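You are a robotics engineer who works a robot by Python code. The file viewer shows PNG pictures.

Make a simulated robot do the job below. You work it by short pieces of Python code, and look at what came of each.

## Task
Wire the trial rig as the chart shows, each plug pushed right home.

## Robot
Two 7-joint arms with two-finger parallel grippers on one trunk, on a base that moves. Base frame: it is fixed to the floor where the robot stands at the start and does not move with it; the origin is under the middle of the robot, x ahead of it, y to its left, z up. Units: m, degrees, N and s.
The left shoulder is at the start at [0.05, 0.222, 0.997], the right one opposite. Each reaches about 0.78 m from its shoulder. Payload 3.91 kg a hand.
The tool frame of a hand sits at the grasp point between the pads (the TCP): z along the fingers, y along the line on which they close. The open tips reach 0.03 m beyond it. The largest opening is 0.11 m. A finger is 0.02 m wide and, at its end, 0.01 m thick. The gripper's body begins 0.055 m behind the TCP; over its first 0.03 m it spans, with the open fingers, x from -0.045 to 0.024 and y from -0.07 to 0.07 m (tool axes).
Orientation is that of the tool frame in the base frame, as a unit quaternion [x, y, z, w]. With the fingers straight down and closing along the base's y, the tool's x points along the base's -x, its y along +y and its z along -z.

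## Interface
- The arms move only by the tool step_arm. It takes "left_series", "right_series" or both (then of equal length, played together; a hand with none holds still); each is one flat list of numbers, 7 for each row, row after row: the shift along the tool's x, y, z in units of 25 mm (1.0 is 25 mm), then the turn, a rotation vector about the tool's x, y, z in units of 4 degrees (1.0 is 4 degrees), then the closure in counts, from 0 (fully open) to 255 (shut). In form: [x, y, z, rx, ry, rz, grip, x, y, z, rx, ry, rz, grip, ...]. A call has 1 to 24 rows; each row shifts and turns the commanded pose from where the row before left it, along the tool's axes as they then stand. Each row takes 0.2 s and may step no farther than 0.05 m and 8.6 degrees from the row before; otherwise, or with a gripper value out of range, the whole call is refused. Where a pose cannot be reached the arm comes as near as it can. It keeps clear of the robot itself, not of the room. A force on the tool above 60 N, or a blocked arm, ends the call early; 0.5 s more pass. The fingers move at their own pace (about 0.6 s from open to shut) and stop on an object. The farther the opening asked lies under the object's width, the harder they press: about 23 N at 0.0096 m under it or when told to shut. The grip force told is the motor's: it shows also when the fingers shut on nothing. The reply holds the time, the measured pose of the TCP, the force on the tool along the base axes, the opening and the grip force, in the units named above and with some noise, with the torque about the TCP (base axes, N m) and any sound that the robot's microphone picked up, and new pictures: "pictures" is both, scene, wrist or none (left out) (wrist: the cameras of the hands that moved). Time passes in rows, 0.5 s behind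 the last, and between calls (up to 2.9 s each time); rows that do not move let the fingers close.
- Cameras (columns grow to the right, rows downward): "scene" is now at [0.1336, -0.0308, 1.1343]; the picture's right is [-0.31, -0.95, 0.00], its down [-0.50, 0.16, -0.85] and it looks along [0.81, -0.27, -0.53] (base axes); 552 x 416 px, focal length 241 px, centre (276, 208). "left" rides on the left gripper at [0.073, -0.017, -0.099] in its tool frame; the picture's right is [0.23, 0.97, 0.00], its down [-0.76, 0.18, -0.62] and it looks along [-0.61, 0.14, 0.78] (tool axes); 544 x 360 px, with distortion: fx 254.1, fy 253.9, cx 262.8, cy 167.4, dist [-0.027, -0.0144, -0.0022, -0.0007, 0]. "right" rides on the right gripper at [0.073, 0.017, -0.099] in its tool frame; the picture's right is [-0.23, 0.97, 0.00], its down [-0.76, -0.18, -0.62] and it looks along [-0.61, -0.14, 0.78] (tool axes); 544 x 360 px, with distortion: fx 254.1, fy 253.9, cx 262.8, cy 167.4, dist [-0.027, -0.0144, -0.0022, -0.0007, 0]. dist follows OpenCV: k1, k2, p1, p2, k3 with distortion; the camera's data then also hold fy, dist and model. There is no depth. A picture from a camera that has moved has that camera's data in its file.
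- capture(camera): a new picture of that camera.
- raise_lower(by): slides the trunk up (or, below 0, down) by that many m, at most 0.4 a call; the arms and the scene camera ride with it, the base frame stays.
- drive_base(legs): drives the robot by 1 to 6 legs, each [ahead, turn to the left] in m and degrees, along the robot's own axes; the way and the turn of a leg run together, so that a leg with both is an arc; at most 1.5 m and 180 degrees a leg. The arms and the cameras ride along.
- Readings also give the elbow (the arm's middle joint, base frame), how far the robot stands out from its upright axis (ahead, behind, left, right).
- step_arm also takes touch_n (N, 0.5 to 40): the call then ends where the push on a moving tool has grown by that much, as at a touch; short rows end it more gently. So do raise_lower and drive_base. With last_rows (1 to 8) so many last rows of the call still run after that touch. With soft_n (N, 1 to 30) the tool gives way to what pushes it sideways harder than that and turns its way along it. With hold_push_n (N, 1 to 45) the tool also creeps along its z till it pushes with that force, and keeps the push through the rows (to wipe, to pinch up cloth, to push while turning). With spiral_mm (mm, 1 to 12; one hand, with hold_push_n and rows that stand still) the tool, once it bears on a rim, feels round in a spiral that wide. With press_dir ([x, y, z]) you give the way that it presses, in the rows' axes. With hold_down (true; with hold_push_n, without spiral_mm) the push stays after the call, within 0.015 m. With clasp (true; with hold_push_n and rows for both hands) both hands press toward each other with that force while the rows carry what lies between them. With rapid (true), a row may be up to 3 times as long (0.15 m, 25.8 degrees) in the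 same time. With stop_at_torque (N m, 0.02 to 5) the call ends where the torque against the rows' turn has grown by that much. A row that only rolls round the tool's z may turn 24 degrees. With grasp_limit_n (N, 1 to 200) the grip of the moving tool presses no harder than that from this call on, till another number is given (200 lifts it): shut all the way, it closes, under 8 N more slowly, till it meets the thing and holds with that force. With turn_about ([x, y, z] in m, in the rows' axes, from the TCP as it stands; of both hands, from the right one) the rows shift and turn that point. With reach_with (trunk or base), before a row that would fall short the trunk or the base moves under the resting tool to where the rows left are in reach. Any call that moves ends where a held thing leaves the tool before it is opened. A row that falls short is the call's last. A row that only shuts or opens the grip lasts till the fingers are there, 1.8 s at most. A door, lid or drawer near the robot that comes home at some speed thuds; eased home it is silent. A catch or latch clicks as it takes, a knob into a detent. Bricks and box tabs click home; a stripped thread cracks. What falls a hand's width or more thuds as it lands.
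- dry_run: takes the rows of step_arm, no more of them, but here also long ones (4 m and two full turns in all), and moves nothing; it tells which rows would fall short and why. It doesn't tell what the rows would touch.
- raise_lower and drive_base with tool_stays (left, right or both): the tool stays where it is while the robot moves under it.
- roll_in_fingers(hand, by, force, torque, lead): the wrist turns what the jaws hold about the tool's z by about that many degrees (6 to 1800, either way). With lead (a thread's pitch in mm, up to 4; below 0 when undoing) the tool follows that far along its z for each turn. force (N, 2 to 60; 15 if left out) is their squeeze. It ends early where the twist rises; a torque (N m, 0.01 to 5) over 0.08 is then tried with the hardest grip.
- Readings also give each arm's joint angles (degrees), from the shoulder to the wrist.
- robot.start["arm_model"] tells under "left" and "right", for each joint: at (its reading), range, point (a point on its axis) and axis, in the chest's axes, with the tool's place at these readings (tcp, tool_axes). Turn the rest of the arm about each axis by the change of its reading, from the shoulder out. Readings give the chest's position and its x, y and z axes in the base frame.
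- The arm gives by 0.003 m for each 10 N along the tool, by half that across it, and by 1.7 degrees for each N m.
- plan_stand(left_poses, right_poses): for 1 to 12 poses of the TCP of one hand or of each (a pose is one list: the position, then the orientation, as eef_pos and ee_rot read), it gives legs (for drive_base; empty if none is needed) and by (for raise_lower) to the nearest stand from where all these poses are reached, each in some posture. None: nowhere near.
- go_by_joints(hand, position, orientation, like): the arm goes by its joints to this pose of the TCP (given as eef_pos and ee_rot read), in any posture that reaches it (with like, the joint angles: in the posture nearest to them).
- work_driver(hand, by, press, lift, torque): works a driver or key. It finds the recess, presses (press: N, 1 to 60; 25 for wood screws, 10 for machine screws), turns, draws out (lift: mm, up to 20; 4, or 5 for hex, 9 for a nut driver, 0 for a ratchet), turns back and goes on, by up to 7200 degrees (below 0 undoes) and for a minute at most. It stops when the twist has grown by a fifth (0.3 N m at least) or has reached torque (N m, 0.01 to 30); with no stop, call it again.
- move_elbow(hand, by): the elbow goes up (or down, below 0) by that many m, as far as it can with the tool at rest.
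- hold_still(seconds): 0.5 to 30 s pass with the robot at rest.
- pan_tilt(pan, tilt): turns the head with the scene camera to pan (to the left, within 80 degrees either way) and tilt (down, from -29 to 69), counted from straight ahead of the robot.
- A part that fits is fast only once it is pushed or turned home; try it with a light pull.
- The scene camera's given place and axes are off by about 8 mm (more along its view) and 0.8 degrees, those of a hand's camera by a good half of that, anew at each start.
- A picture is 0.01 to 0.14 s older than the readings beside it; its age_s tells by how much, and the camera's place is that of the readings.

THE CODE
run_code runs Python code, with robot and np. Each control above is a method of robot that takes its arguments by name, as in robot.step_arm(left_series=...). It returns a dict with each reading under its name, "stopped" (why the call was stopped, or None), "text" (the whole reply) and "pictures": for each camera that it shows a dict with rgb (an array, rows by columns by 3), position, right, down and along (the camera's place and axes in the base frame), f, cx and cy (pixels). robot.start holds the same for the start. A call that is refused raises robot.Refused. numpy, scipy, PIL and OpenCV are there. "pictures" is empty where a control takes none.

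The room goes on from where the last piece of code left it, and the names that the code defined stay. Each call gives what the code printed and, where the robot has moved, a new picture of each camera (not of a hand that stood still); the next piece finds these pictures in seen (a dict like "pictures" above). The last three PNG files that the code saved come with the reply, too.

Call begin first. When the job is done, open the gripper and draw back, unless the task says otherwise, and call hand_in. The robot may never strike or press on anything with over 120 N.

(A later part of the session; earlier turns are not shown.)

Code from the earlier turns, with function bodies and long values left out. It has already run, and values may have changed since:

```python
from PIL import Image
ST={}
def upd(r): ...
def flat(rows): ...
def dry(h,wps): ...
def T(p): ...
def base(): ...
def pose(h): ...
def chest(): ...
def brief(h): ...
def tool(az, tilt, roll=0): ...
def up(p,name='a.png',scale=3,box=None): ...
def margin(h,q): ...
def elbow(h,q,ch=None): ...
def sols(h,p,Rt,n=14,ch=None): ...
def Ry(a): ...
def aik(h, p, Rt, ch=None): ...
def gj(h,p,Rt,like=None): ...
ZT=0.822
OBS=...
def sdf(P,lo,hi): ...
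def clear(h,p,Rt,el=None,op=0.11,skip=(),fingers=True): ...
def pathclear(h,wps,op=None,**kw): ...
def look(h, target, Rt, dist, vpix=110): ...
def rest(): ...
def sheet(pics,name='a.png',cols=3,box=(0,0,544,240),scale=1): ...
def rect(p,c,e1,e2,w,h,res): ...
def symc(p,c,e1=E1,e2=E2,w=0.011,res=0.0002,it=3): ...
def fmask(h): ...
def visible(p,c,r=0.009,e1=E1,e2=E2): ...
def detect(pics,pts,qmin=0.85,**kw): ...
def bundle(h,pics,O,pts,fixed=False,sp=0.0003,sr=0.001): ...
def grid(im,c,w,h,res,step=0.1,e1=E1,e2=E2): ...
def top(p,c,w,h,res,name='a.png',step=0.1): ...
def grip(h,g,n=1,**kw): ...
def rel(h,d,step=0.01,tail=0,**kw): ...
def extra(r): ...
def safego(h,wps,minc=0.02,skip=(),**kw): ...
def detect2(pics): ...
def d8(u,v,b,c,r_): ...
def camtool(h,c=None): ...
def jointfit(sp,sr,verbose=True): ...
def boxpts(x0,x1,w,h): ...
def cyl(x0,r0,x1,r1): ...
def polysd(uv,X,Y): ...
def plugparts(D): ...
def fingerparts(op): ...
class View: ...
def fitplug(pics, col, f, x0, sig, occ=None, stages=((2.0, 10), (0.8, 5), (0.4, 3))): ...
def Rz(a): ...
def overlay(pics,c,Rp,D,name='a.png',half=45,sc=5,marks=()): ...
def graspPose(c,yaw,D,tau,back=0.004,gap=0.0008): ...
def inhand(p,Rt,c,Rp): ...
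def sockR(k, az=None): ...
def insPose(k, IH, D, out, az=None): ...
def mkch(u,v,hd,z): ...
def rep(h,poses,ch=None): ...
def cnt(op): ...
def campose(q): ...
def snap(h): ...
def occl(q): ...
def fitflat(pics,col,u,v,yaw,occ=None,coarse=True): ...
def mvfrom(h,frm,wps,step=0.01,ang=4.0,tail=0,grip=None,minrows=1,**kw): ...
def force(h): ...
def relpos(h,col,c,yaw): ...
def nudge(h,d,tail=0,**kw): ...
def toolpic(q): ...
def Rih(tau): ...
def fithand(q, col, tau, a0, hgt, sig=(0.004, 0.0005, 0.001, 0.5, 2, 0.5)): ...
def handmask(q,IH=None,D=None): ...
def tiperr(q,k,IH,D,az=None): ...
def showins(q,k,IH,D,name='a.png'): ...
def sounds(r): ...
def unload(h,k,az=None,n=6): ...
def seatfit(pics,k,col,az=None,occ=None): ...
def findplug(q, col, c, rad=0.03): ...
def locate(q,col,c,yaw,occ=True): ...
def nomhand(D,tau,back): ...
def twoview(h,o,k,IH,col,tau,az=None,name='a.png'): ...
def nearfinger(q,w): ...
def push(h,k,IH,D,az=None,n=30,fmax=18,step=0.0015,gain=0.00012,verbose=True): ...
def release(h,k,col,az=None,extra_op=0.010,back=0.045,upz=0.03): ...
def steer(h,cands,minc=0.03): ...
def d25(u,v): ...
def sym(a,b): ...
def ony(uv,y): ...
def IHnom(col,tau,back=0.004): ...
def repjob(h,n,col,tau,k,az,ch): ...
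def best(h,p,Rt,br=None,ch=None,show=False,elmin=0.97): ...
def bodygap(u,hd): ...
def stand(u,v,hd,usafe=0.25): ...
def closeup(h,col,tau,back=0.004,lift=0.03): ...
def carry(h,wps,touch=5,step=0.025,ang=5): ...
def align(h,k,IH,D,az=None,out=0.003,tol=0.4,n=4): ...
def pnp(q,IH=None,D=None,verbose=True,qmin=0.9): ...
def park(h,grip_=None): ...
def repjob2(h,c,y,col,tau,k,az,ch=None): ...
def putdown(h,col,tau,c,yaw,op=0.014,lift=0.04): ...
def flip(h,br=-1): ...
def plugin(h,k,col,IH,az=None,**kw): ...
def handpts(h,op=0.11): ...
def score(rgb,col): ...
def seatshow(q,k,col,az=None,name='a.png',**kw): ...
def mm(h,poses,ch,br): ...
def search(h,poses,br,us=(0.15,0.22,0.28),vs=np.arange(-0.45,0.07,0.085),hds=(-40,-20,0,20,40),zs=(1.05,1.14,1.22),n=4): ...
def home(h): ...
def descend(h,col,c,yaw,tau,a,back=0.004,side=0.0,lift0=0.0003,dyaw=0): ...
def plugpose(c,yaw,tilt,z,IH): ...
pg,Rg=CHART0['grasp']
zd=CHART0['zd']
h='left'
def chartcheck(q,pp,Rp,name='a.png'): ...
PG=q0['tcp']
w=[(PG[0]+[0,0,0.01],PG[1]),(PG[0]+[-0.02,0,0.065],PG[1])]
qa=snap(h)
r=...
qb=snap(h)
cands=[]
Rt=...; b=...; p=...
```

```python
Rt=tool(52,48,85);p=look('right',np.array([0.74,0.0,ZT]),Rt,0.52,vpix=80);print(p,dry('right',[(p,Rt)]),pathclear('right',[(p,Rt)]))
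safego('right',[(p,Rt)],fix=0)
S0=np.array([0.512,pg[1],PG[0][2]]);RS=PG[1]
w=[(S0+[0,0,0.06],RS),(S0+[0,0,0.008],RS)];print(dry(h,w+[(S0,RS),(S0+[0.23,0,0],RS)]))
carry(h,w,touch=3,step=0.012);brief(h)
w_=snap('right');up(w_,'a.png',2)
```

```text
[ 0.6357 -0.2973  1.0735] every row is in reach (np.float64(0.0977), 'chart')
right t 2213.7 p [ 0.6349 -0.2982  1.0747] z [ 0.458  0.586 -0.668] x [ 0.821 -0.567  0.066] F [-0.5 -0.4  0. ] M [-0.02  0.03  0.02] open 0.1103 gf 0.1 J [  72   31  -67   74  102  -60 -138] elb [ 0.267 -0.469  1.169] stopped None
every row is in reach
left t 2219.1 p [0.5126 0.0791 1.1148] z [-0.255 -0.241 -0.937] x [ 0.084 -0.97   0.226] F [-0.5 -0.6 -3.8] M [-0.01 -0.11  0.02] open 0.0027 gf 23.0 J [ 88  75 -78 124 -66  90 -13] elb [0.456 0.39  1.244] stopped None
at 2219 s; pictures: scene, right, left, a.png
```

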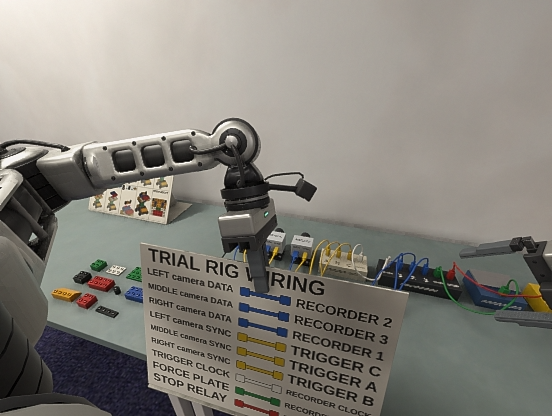

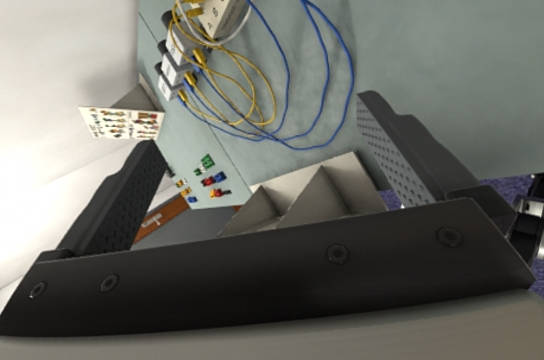

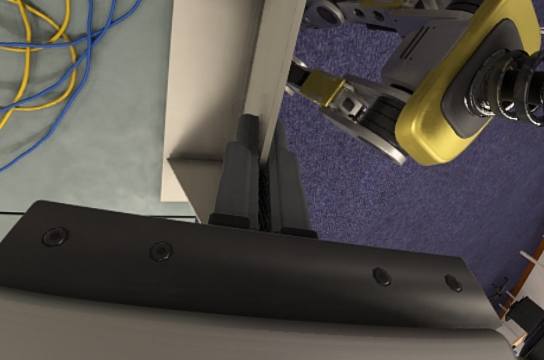

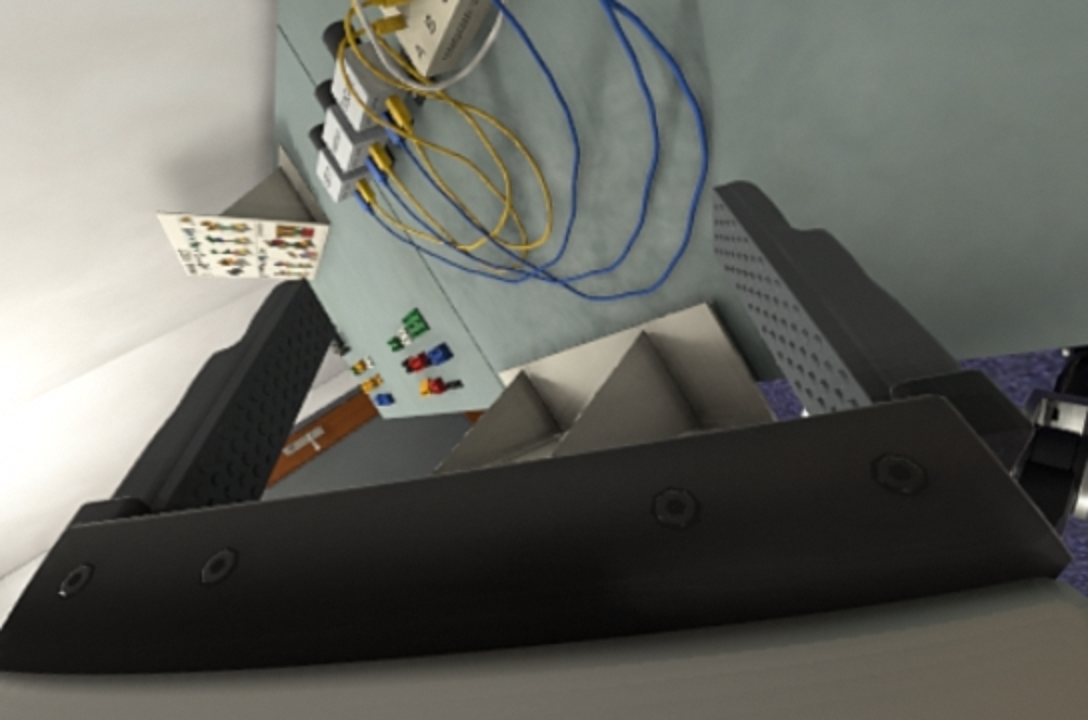

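```python
def mf(h):
    upd(robot.hold_still(seconds=0.7));return T(ST[h+'_mean force']),T(ST[h+'_moment'])
print(mf(h))
nudge(h,[0,0,-0.003],tail=1)
for i in range(9):
    nudge(h,[0,0,-0.001],tail=1);F,M=mf(h);print(i,pose(h)[0].round(4),F.round(1),M.round(2))
    if F[2]>-1.6: break
```

```text
(array([ 0.1239,  0.3261, -2.48  ]), array([-0.033 , -0.0641,  0.    ]))
0 [0.5131 0.081  1.1098] [ 0.3 -0.3 -2.9] [-0.01 -0.1  -0.01]
1 [0.5126 0.0802 1.1094] [-0.1 -0.  -3. ] [-0.01 -0.12 -0.02]
2 [0.5136 0.0799 1.1083] [ 0.1  0.1 -2.7] [-0.01 -0.07  0.04]
3 [0.5122 0.0796 1.1071] [ 0.  -0.3 -2.4] [-0.02 -0.07  0.01]
4 [0.5123 0.0796 1.1067] [-0.2  0.1 -1.5] [-0.09 -0.1  -0.02]
at 2227 s; pictures: scene, left
```

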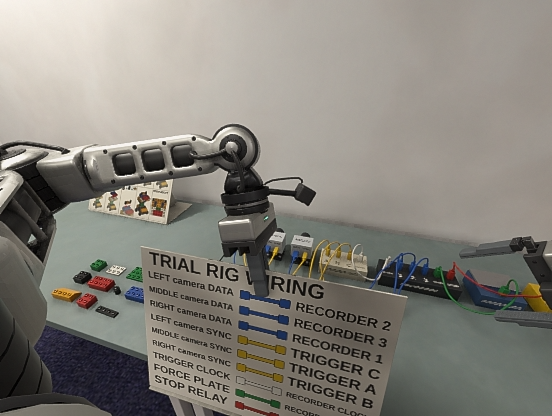

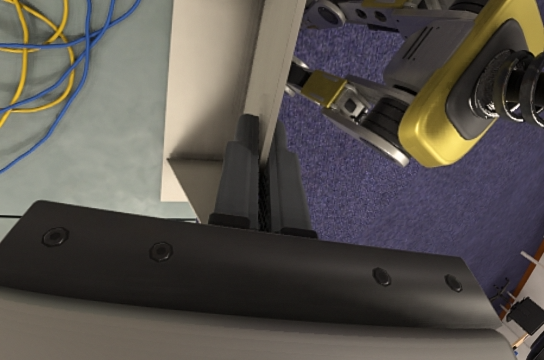

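```python
nudge(h,[0,0,0.0013],tail=1);print(mf(h))
def slide(du,n):
    for i in range(n):
        Rt=pose(h)[1];row=list(Rt.inv().apply([du/6,0,0])/0.025)+[0,0,0,255]
        r=upd(robot.step_arm(left_series=flat([row]*6+[[0]*6+[255]]*3),touch_n=3))
        print(pose(h)[0].round(4),T(ST[h+'_mean force']).round(1) if h+'_mean force' in ST else '',T(ST[h+'_moment']).round(2),r['stopped'],sounds(r))
        if r['stopped']: break
slide(0.03,3)
w_=snap('right');up(w_,'a.png',2)
```

```text
(array([-0.2569, -0.1299, -2.41  ]), array([-0.0472, -0.1161, -0.01  ]))
[0.5411 0.078  1.1094] [-0.4  0.  -3. ] [-0.03 -0.05  0.02] None []
[0.5726 0.0785 1.1097] [ 0.   0.1 -2.7] [-0.02 -0.05 -0.04] None []
[0.6025 0.0787 1.1083] [ 0.1 -0.3 -2.3] [-0.01 -0.02 -0.02] None []
at 2234 s; pictures: scene, left, a.png
```

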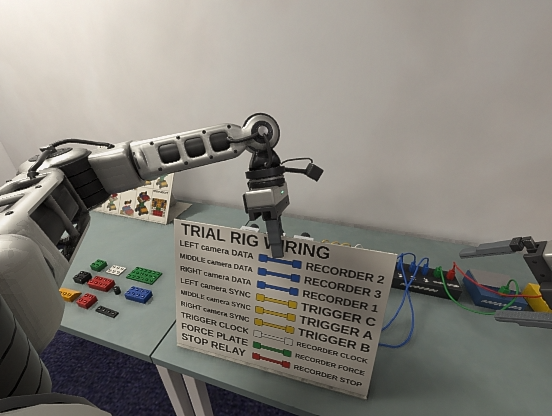

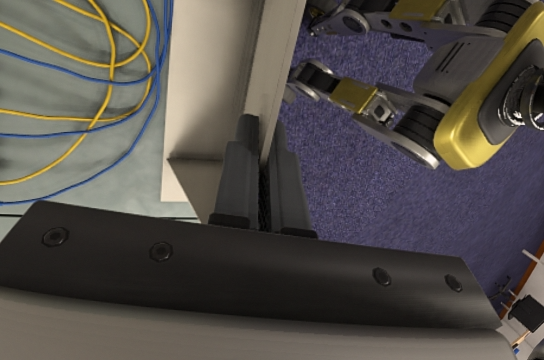

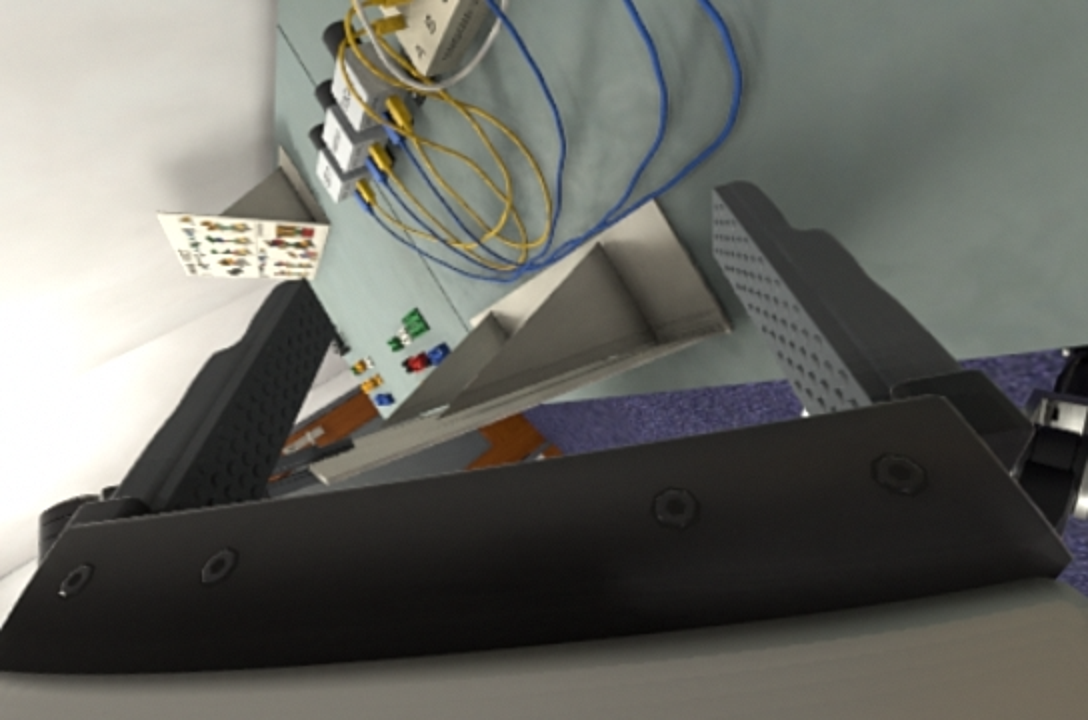

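```python
slide(0.03,2)
w_=snap('right');up(w_,'a.png',3,(100,0,420,240));q=snap(h);up(q,'b.png',3,(0,0,300,240))
```

```text
[0.6301 0.0793 1.1094] [-0.5  0.1 -2.5] [ 0.    0.05 -0.02] None []
[0.66   0.081  1.1099] [-1.1  0.  -2.7] [-0.06  0.2  -0.02] None []
at 2238 s; pictures: scene, left, a.png, b.png
```

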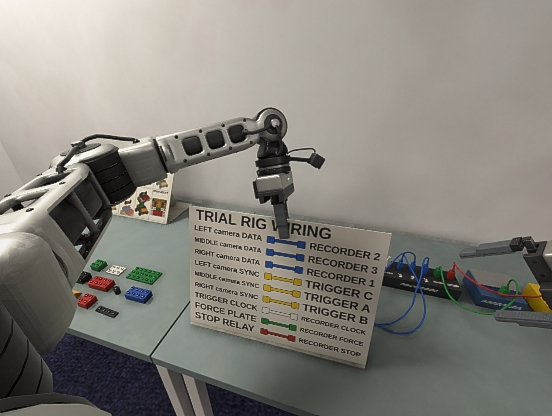

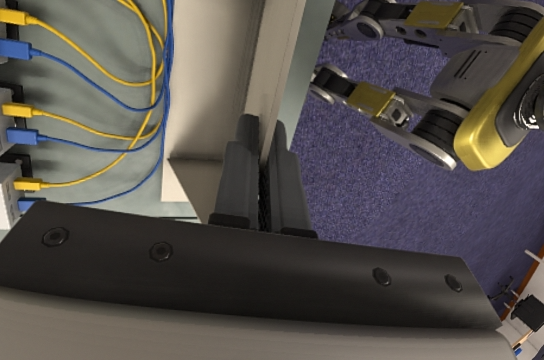

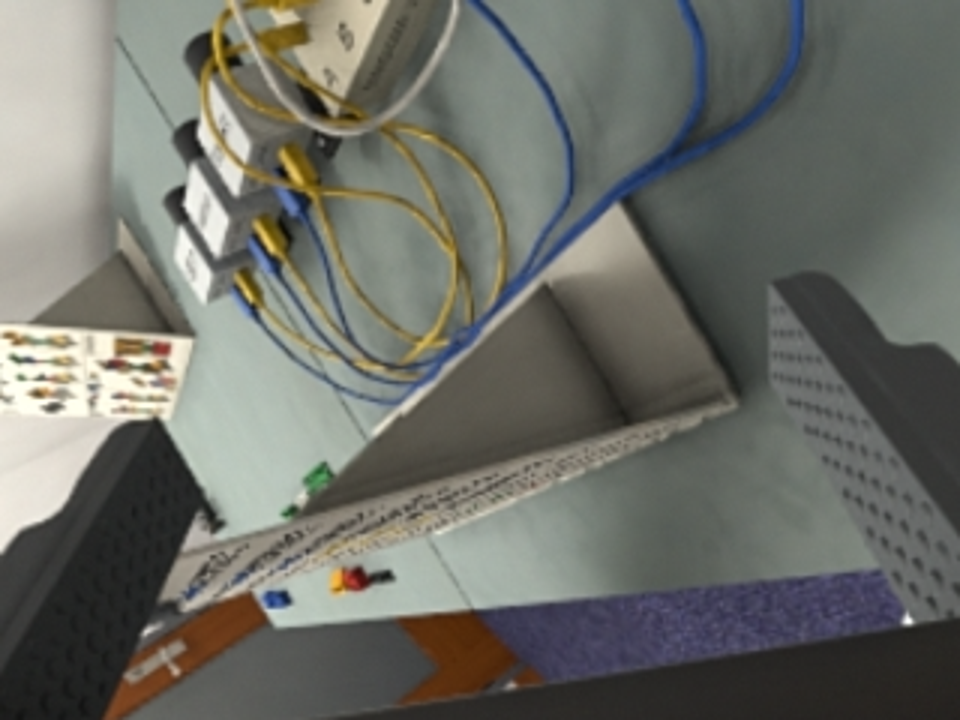

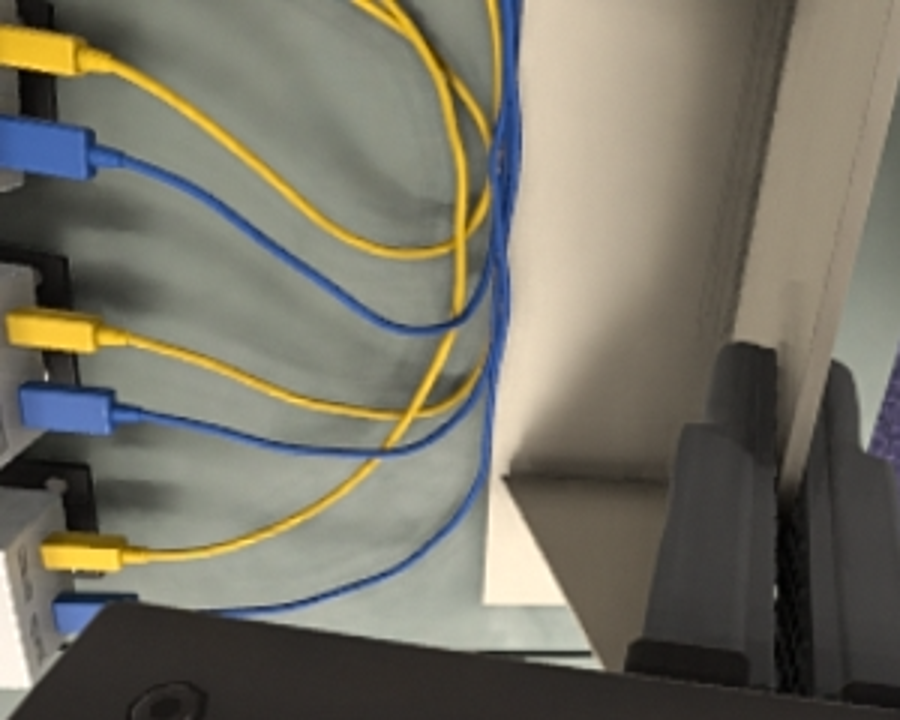

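```python
slide(0.02,2)
w_=snap('right');up(w_,'a.png',3,(100,0,420,240));q=snap(h);up(q,'b.png',3,(0,0,300,240))
```

```text
[0.6733 0.0791 1.1125] [-1.1  0.  -2.7] [-0.03  0.13  0.  ] stopped in row 5 (left hand): the force on the tool changed by as much as was asked; the commanded pose now lies on the row's line, as far along as the tool got ["stopped in row 5 (left hand): the force on the tool changed by as much as was asked; the commanded pose now lies on the row's line, as far along as the tool got"]
at 2240 s; pictures: scene, left, a.png, b.png
```

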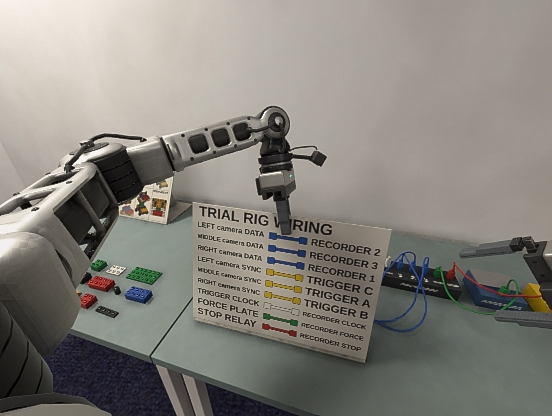

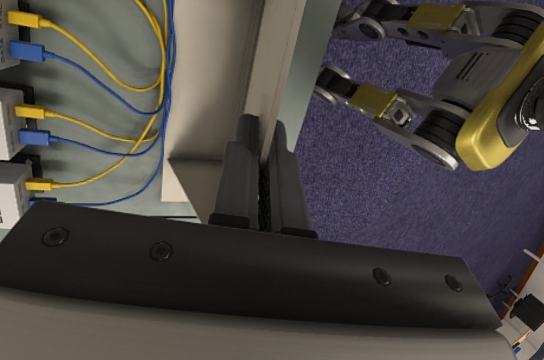

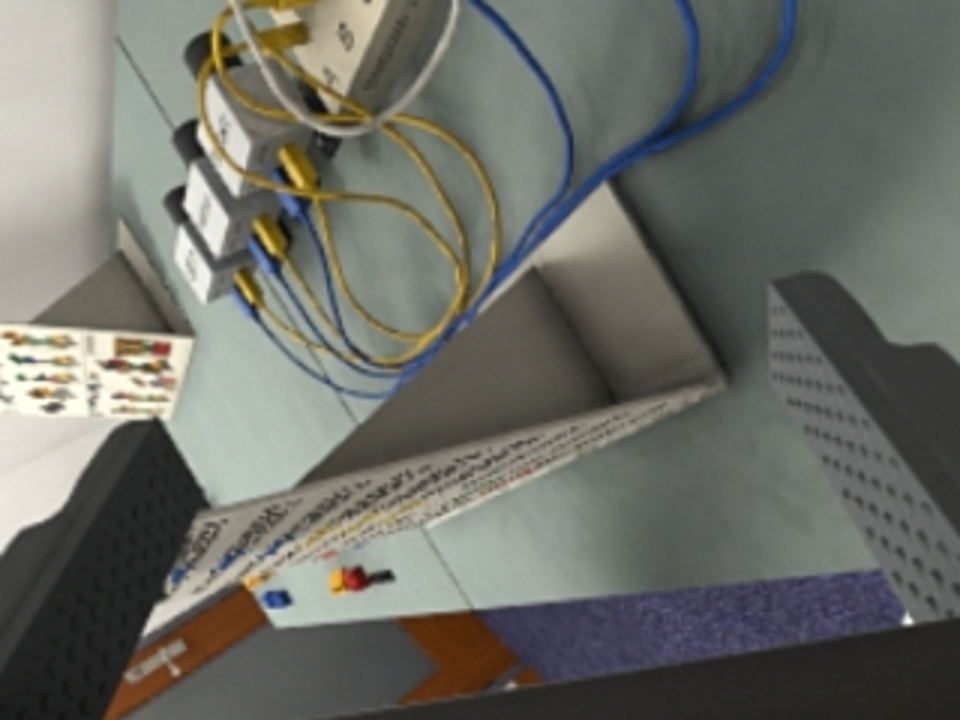

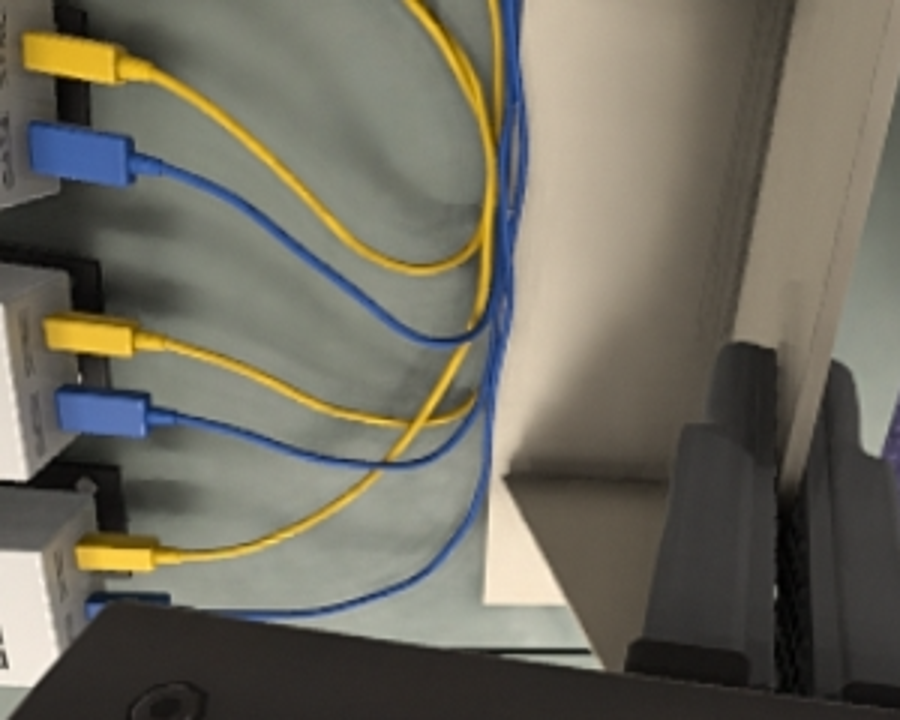

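```python
print(mf(h));p,Rt=snap(h)['tcp'];print(p,np.degrees((Rt*RS.inv()).as_rotvec()).round(2))
def slide(du,n,tn=4):
    for i in range(n):
        Rt=pose(h)[1];row=list(Rt.inv().apply([du/4,0,0])/0.025)+[0,0,0,255]
        r=upd(robot.step_arm(left_series=flat([row]*4+[[0]*6+[255]]*3),touch_n=tn))
        F,M=mf(h);p,Rt=snap(h)['tcp']
        print(p.round(4),np.degrees((Rt*RS.inv()).as_rotvec()).round(2),F.round(1),M.round(2),bool(r['stopped']),[x for x in sounds(r) if 'heard' in x])
        if r['stopped'] or abs(M[1])>0.7: break
slide(0.008,3)
w_=snap('right');up(w_,'a.png',3,(100,0,420,240));q=snap(h);up(q,'b.png',3,(0,0,300,240))
```

```text
(array([-0.8761, -0.2609, -3.    ]), array([ 0.0018,  0.1612, -0.02  ]))
[0.6733 0.0806 1.1132] [ 0.11  0.23 -0.04]
[0.6805 0.0794 1.1108] [0.12 0.15 0.02] [-0.9 -0.1  0. ] [ 0.    0.14 -0.04] False []
[0.686  0.08   1.1117] [0.12 0.37 0.  ] [-1.2 -0.1 -1.1] [-0.08  0.16  0.  ] True []
at 2246 s; pictures: scene, left, a.png, b.png
```

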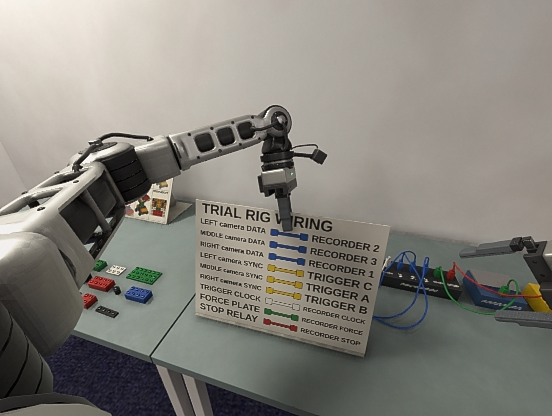

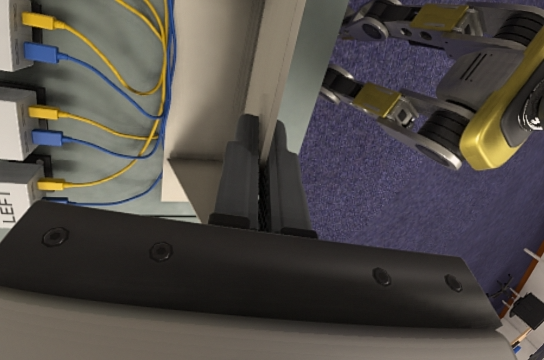

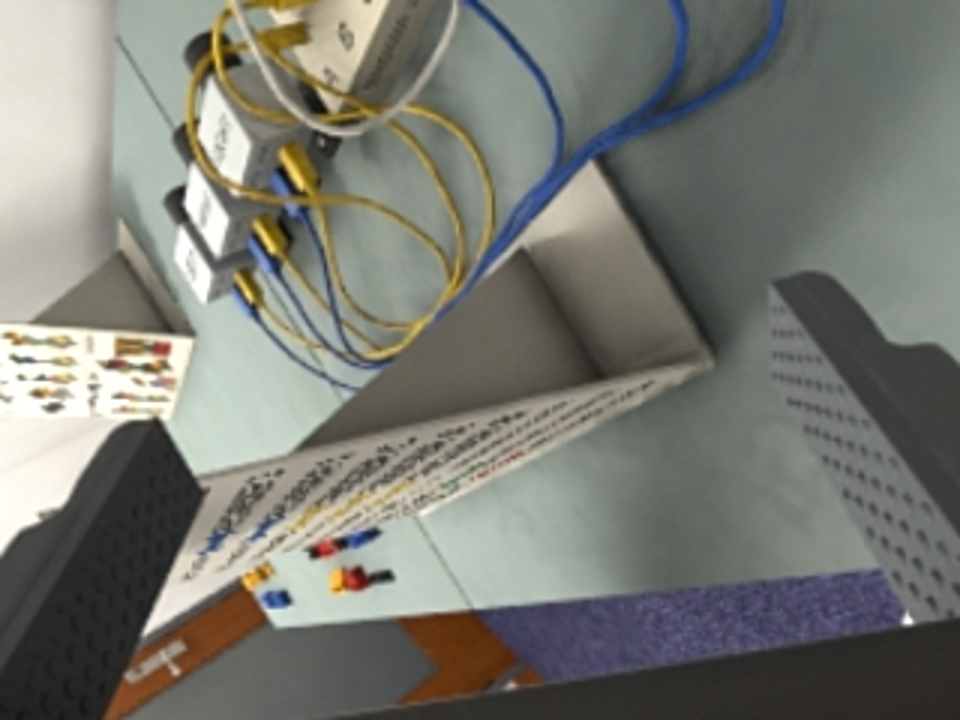

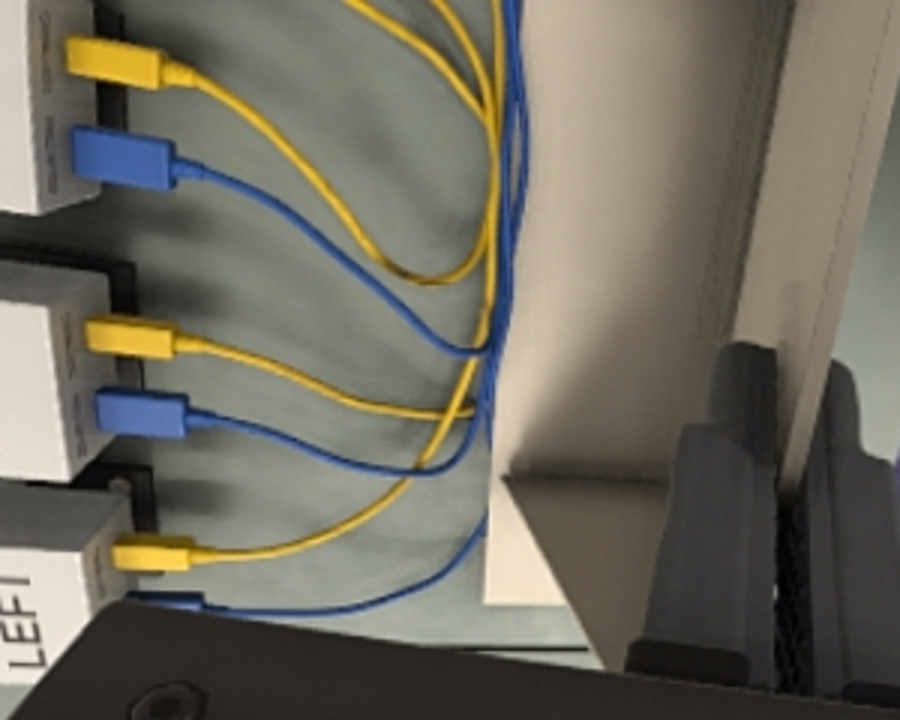

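```python
nudge(h,[0,0,0.002],tail=1)
r=rel(h,[-0.028,0,0],step=0.004,tail=1,touch_n=4,quiet=True);print(r['stopped'],mf(h),pose(h)[0])
w_=snap('right');up(w_,'a.png',3,(100,0,420,240));q=snap(h);up(q,'b.png',3,(0,0,300,240))
```

```text
None (array([-0.247 , -0.1288, -2.9   ]), array([-0.0176, -0.0221, -0.01  ])) [0.6576 0.0805 1.1147]
at 2250 s; pictures: scene, left, a.png, b.png
```

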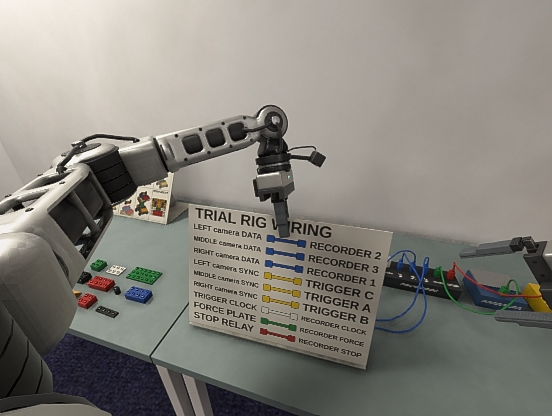

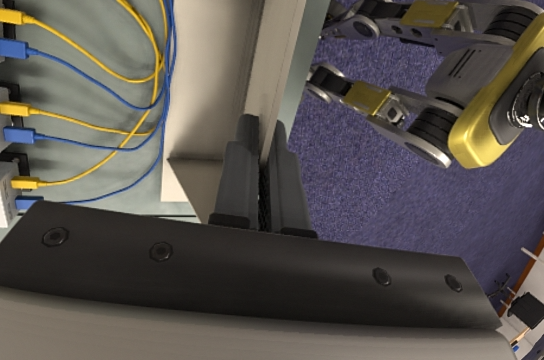

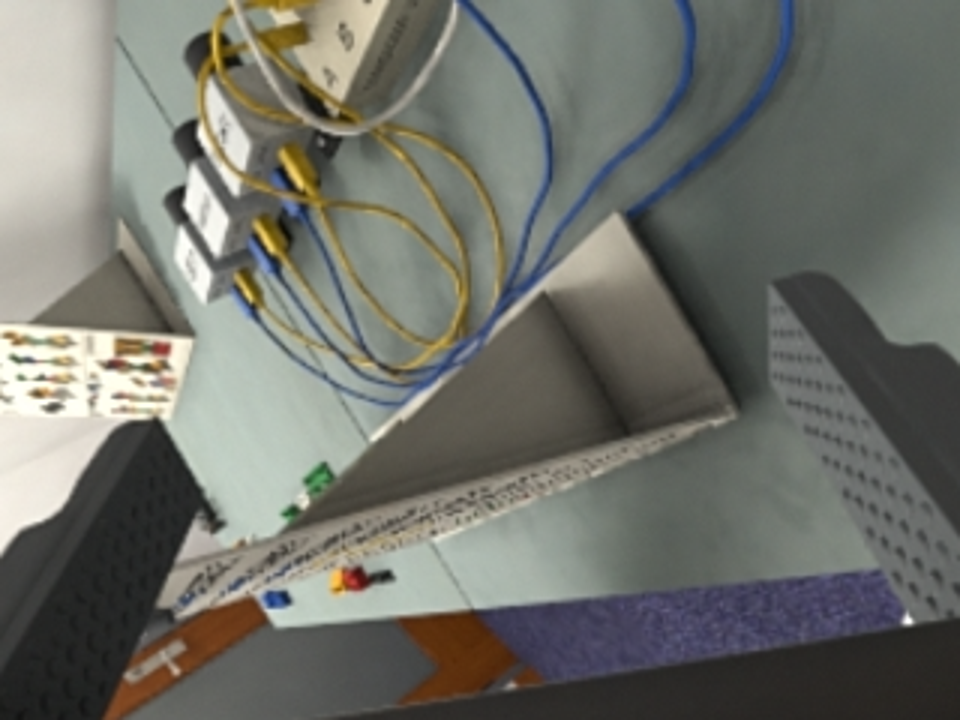

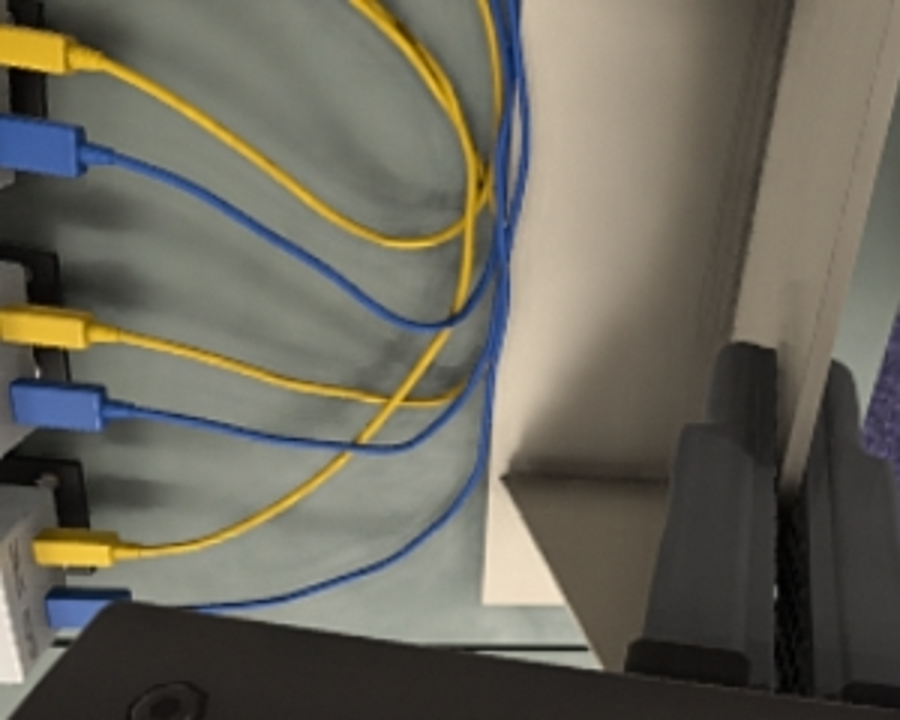

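```python
r=rel(h,[-0.06,0,0],step=0.005,tail=1,touch_n=4,quiet=True);print(r['stopped'],mf(h),pose(h)[0])
w_=snap('right');up(w_,'a.png',3,(100,0,420,240));q=snap(h);up(q,'b.png',3,(0,0,300,240))
```

```text
None (array([-0.0157, -0.3037, -2.68  ]), array([-0.0296, -0.0939,  0.02  ])) [0.5981 0.0801 1.1148]
at 2253 s; pictures: scene, left, a.png, b.png
```

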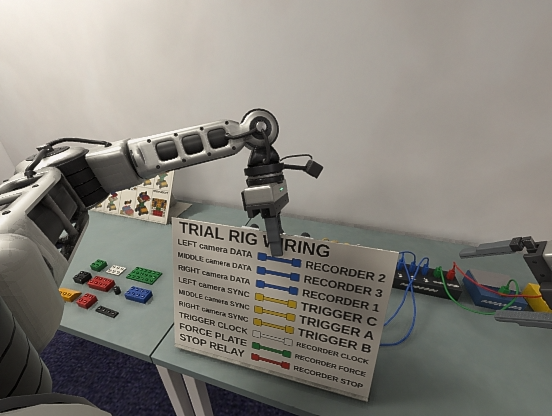

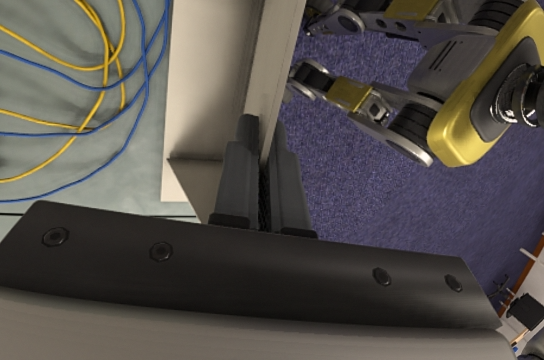

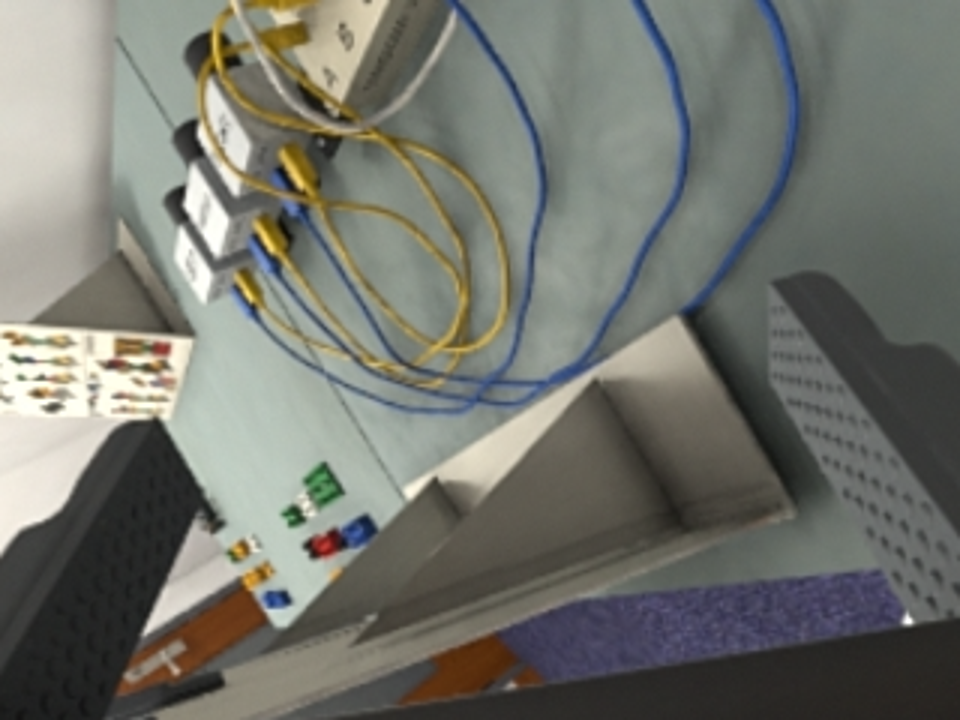

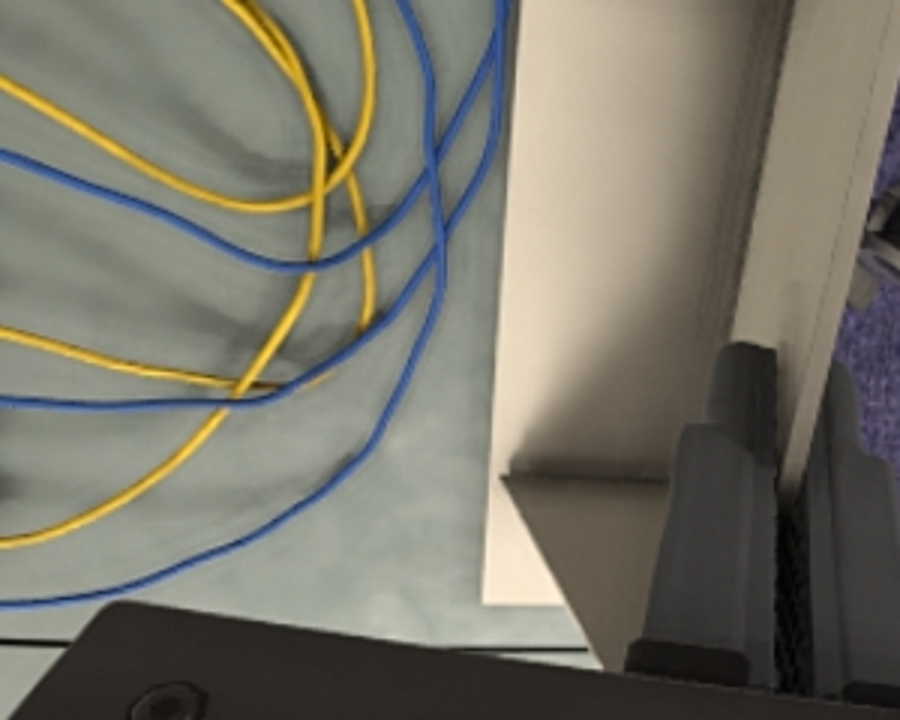

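```python
r=rel(h,[-0.055,0,0],step=0.005,tail=1,touch_n=4,quiet=True);print(r['stopped'],mf(h),pose(h)[0])
w_=snap('right');up(w_,'a.png',3,(100,0,420,240))
```

```text
None (array([-0.1802,  0.0801, -2.55  ]), array([-0.0406, -0.0851,  0.02  ])) [0.5448 0.0796 1.117 ]
at 2256 s; pictures: scene, left, a.png
```

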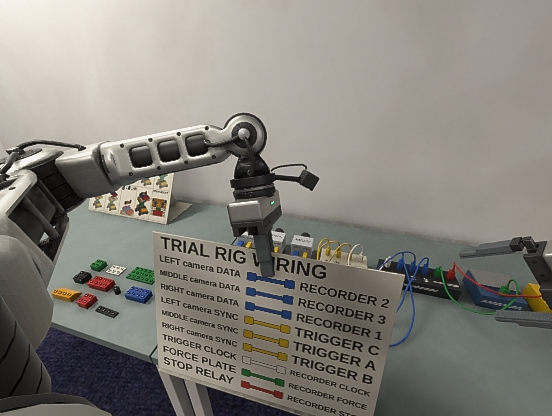

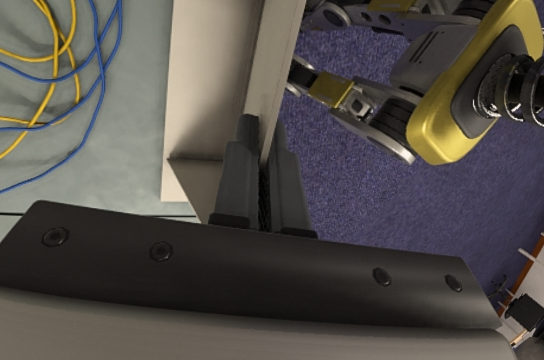

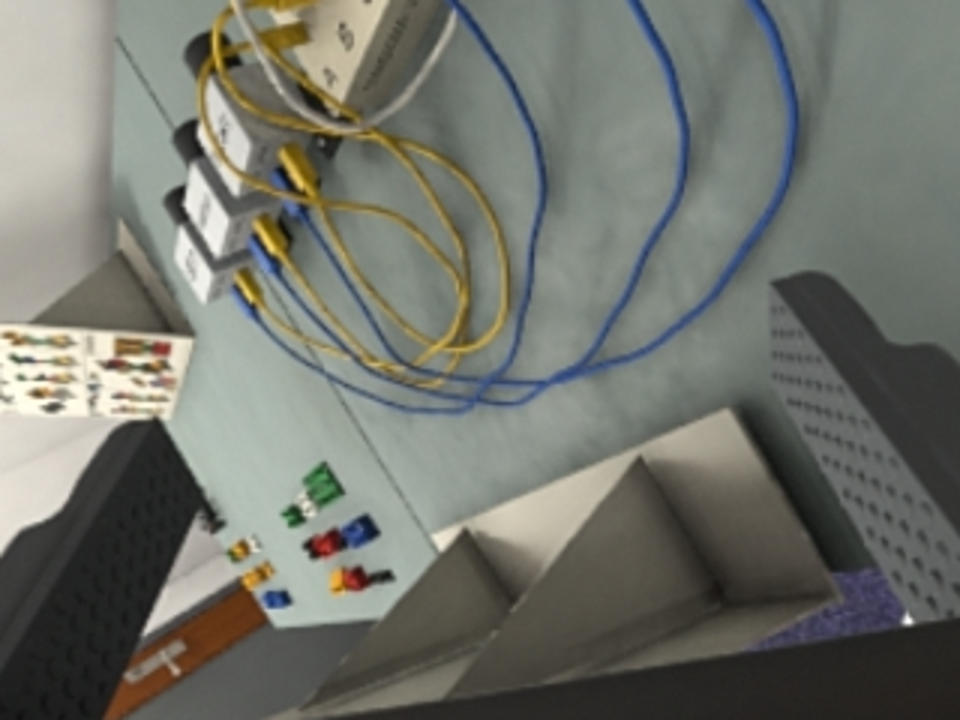

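```python
p,Rt=snap(h)['tcp']
mvfrom(h,(p,Rt),[(np.array([0.575,pg[1],1.1115]),RS)],step=0.005,tail=1,touch_n=4)
for i in range(7):
    nudge(h,[0,0,-0.001],tail=1);F,M=mf(h);print(i,pose(h)[0].round(4),F.round(1),M.round(2))
    if F[2]>-2.0: break
slide(0.012,3)
w_=snap('right');up(w_,'a.png',3,(100,0,420,240))
```

```text
0 [0.5756 0.0781 1.1104] [ 0.1 -0.  -2.8] [-0.02 -0.1   0.02]
1 [0.5756 0.0769 1.1093] [-0.2  0.1 -3.1] [-0.   -0.08  0.02]
2 [0.576  0.077  1.1082] [ 0.1  0.3 -2.7] [ 0.02 -0.09  0.01]
3 [0.5766 0.0787 1.1067] [ 0.1 -0.1 -2. ] [-0.04 -0.08 -0.01]
[0.5861 0.0787 1.1067] [ 0.    0.03 -0.14] [-0.3 -0.8 -1.4] [-0.04 -0.09 -0.07] False []
[0.5989 0.0791 1.1069] [ 0.02  0.34 -0.09] [-0.5  0.5 -0.5] [-0.03  0.04 -0.08] False []
[0.6114 0.0771 1.1074] [ 0.06  0.14 -0.09] [-0.3  0.3 -2.6] [-0.01 -0.03 -0.06] False []
at 2270 s; pictures: scene, left, a.png
```

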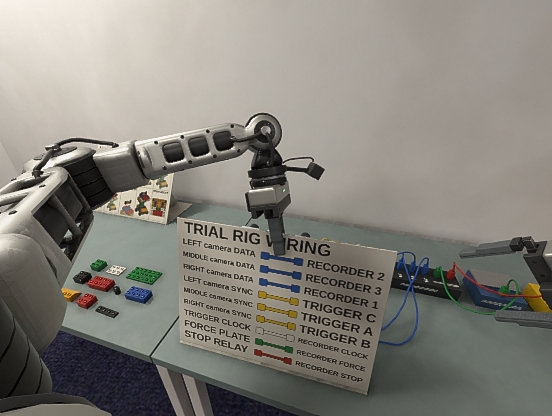

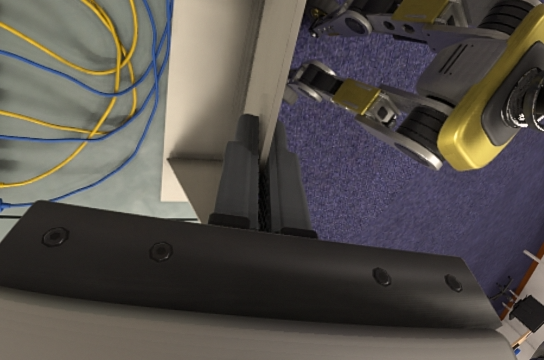

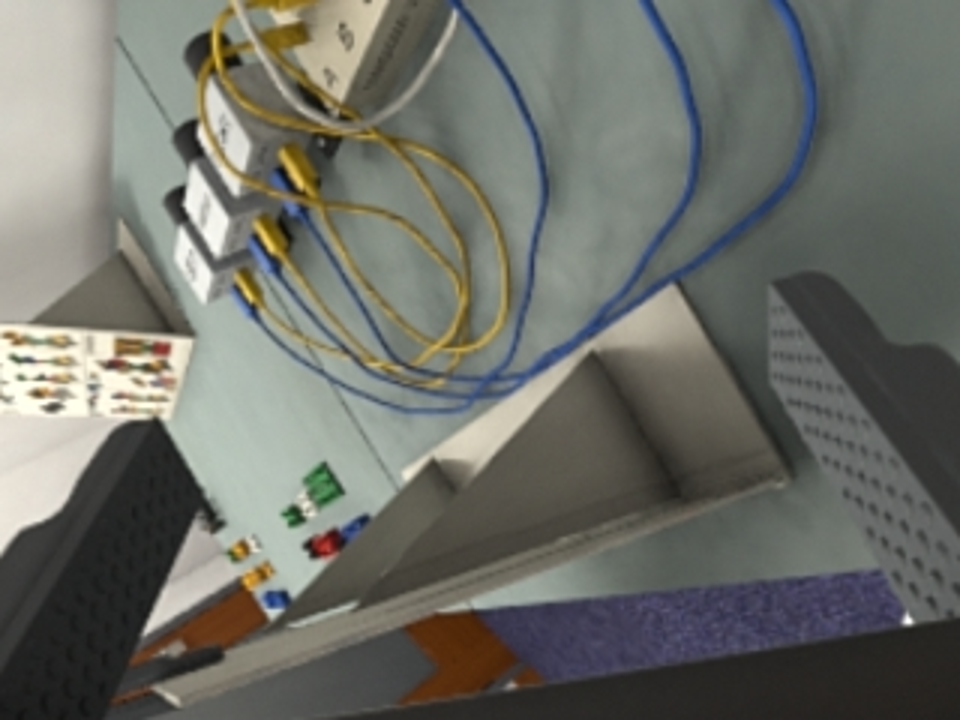

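```python
nudge(h,[0,0,-0.0004],tail=1)
slide(0.012,2)
for i in range(4):
    F,M=mf(h)
    if F[2]>-0.8: break
    nudge(h,[0,0,-0.0007],tail=1)
print(F.round(1),M.round(2));PREL=snap(h)['tcp'];print(PREL[0])
grip(h,215,2);grip(h,130,2);print(mf(h))
q=snap(h);chartcheck(q,PREL[0]+[0,0,0.0017],PREL[1])
r=mvfrom(h,PREL,[(PREL[0]-0.08*zd,PREL[1])],touch_n=3,tail=1);print(r['stopped'],sounds(r));brief(h)
```

```text
[0.6219 0.0778 1.1073] [ 0.    0.29 -0.05] [-0.5 -0.4 -0.3] [-0.05  0.06 -0.05] False []
[0.6347 0.0781 1.1078] [ 0.05  0.38 -0.12] [-0.8 -0.2 -0.4] [-0.03  0.12 -0.03] False []
[-1.1 -0.8 -0.4] [-0.05  0.12 -0.04]
[0.6347 0.0781 1.1078]
(array([-0.1606,  0.1729, -0.12  ]), array([ 0.0122, -0.0187,  0.    ]))
None []
left t 2281.8 p [0.655  0.08   1.1854] z [-0.251 -0.241 -0.937] x [ 0.081 -0.97   0.228] F [ 0.1  0.6 -0.3] M [0.03 0.01 0.  ] open 0.0541 gf 0.0 J [ 95  57 -74  83 -68 108 -31] elb [0.509 0.319 1.263] stopped None
at 2282 s; pictures: scene, left, a.png
```

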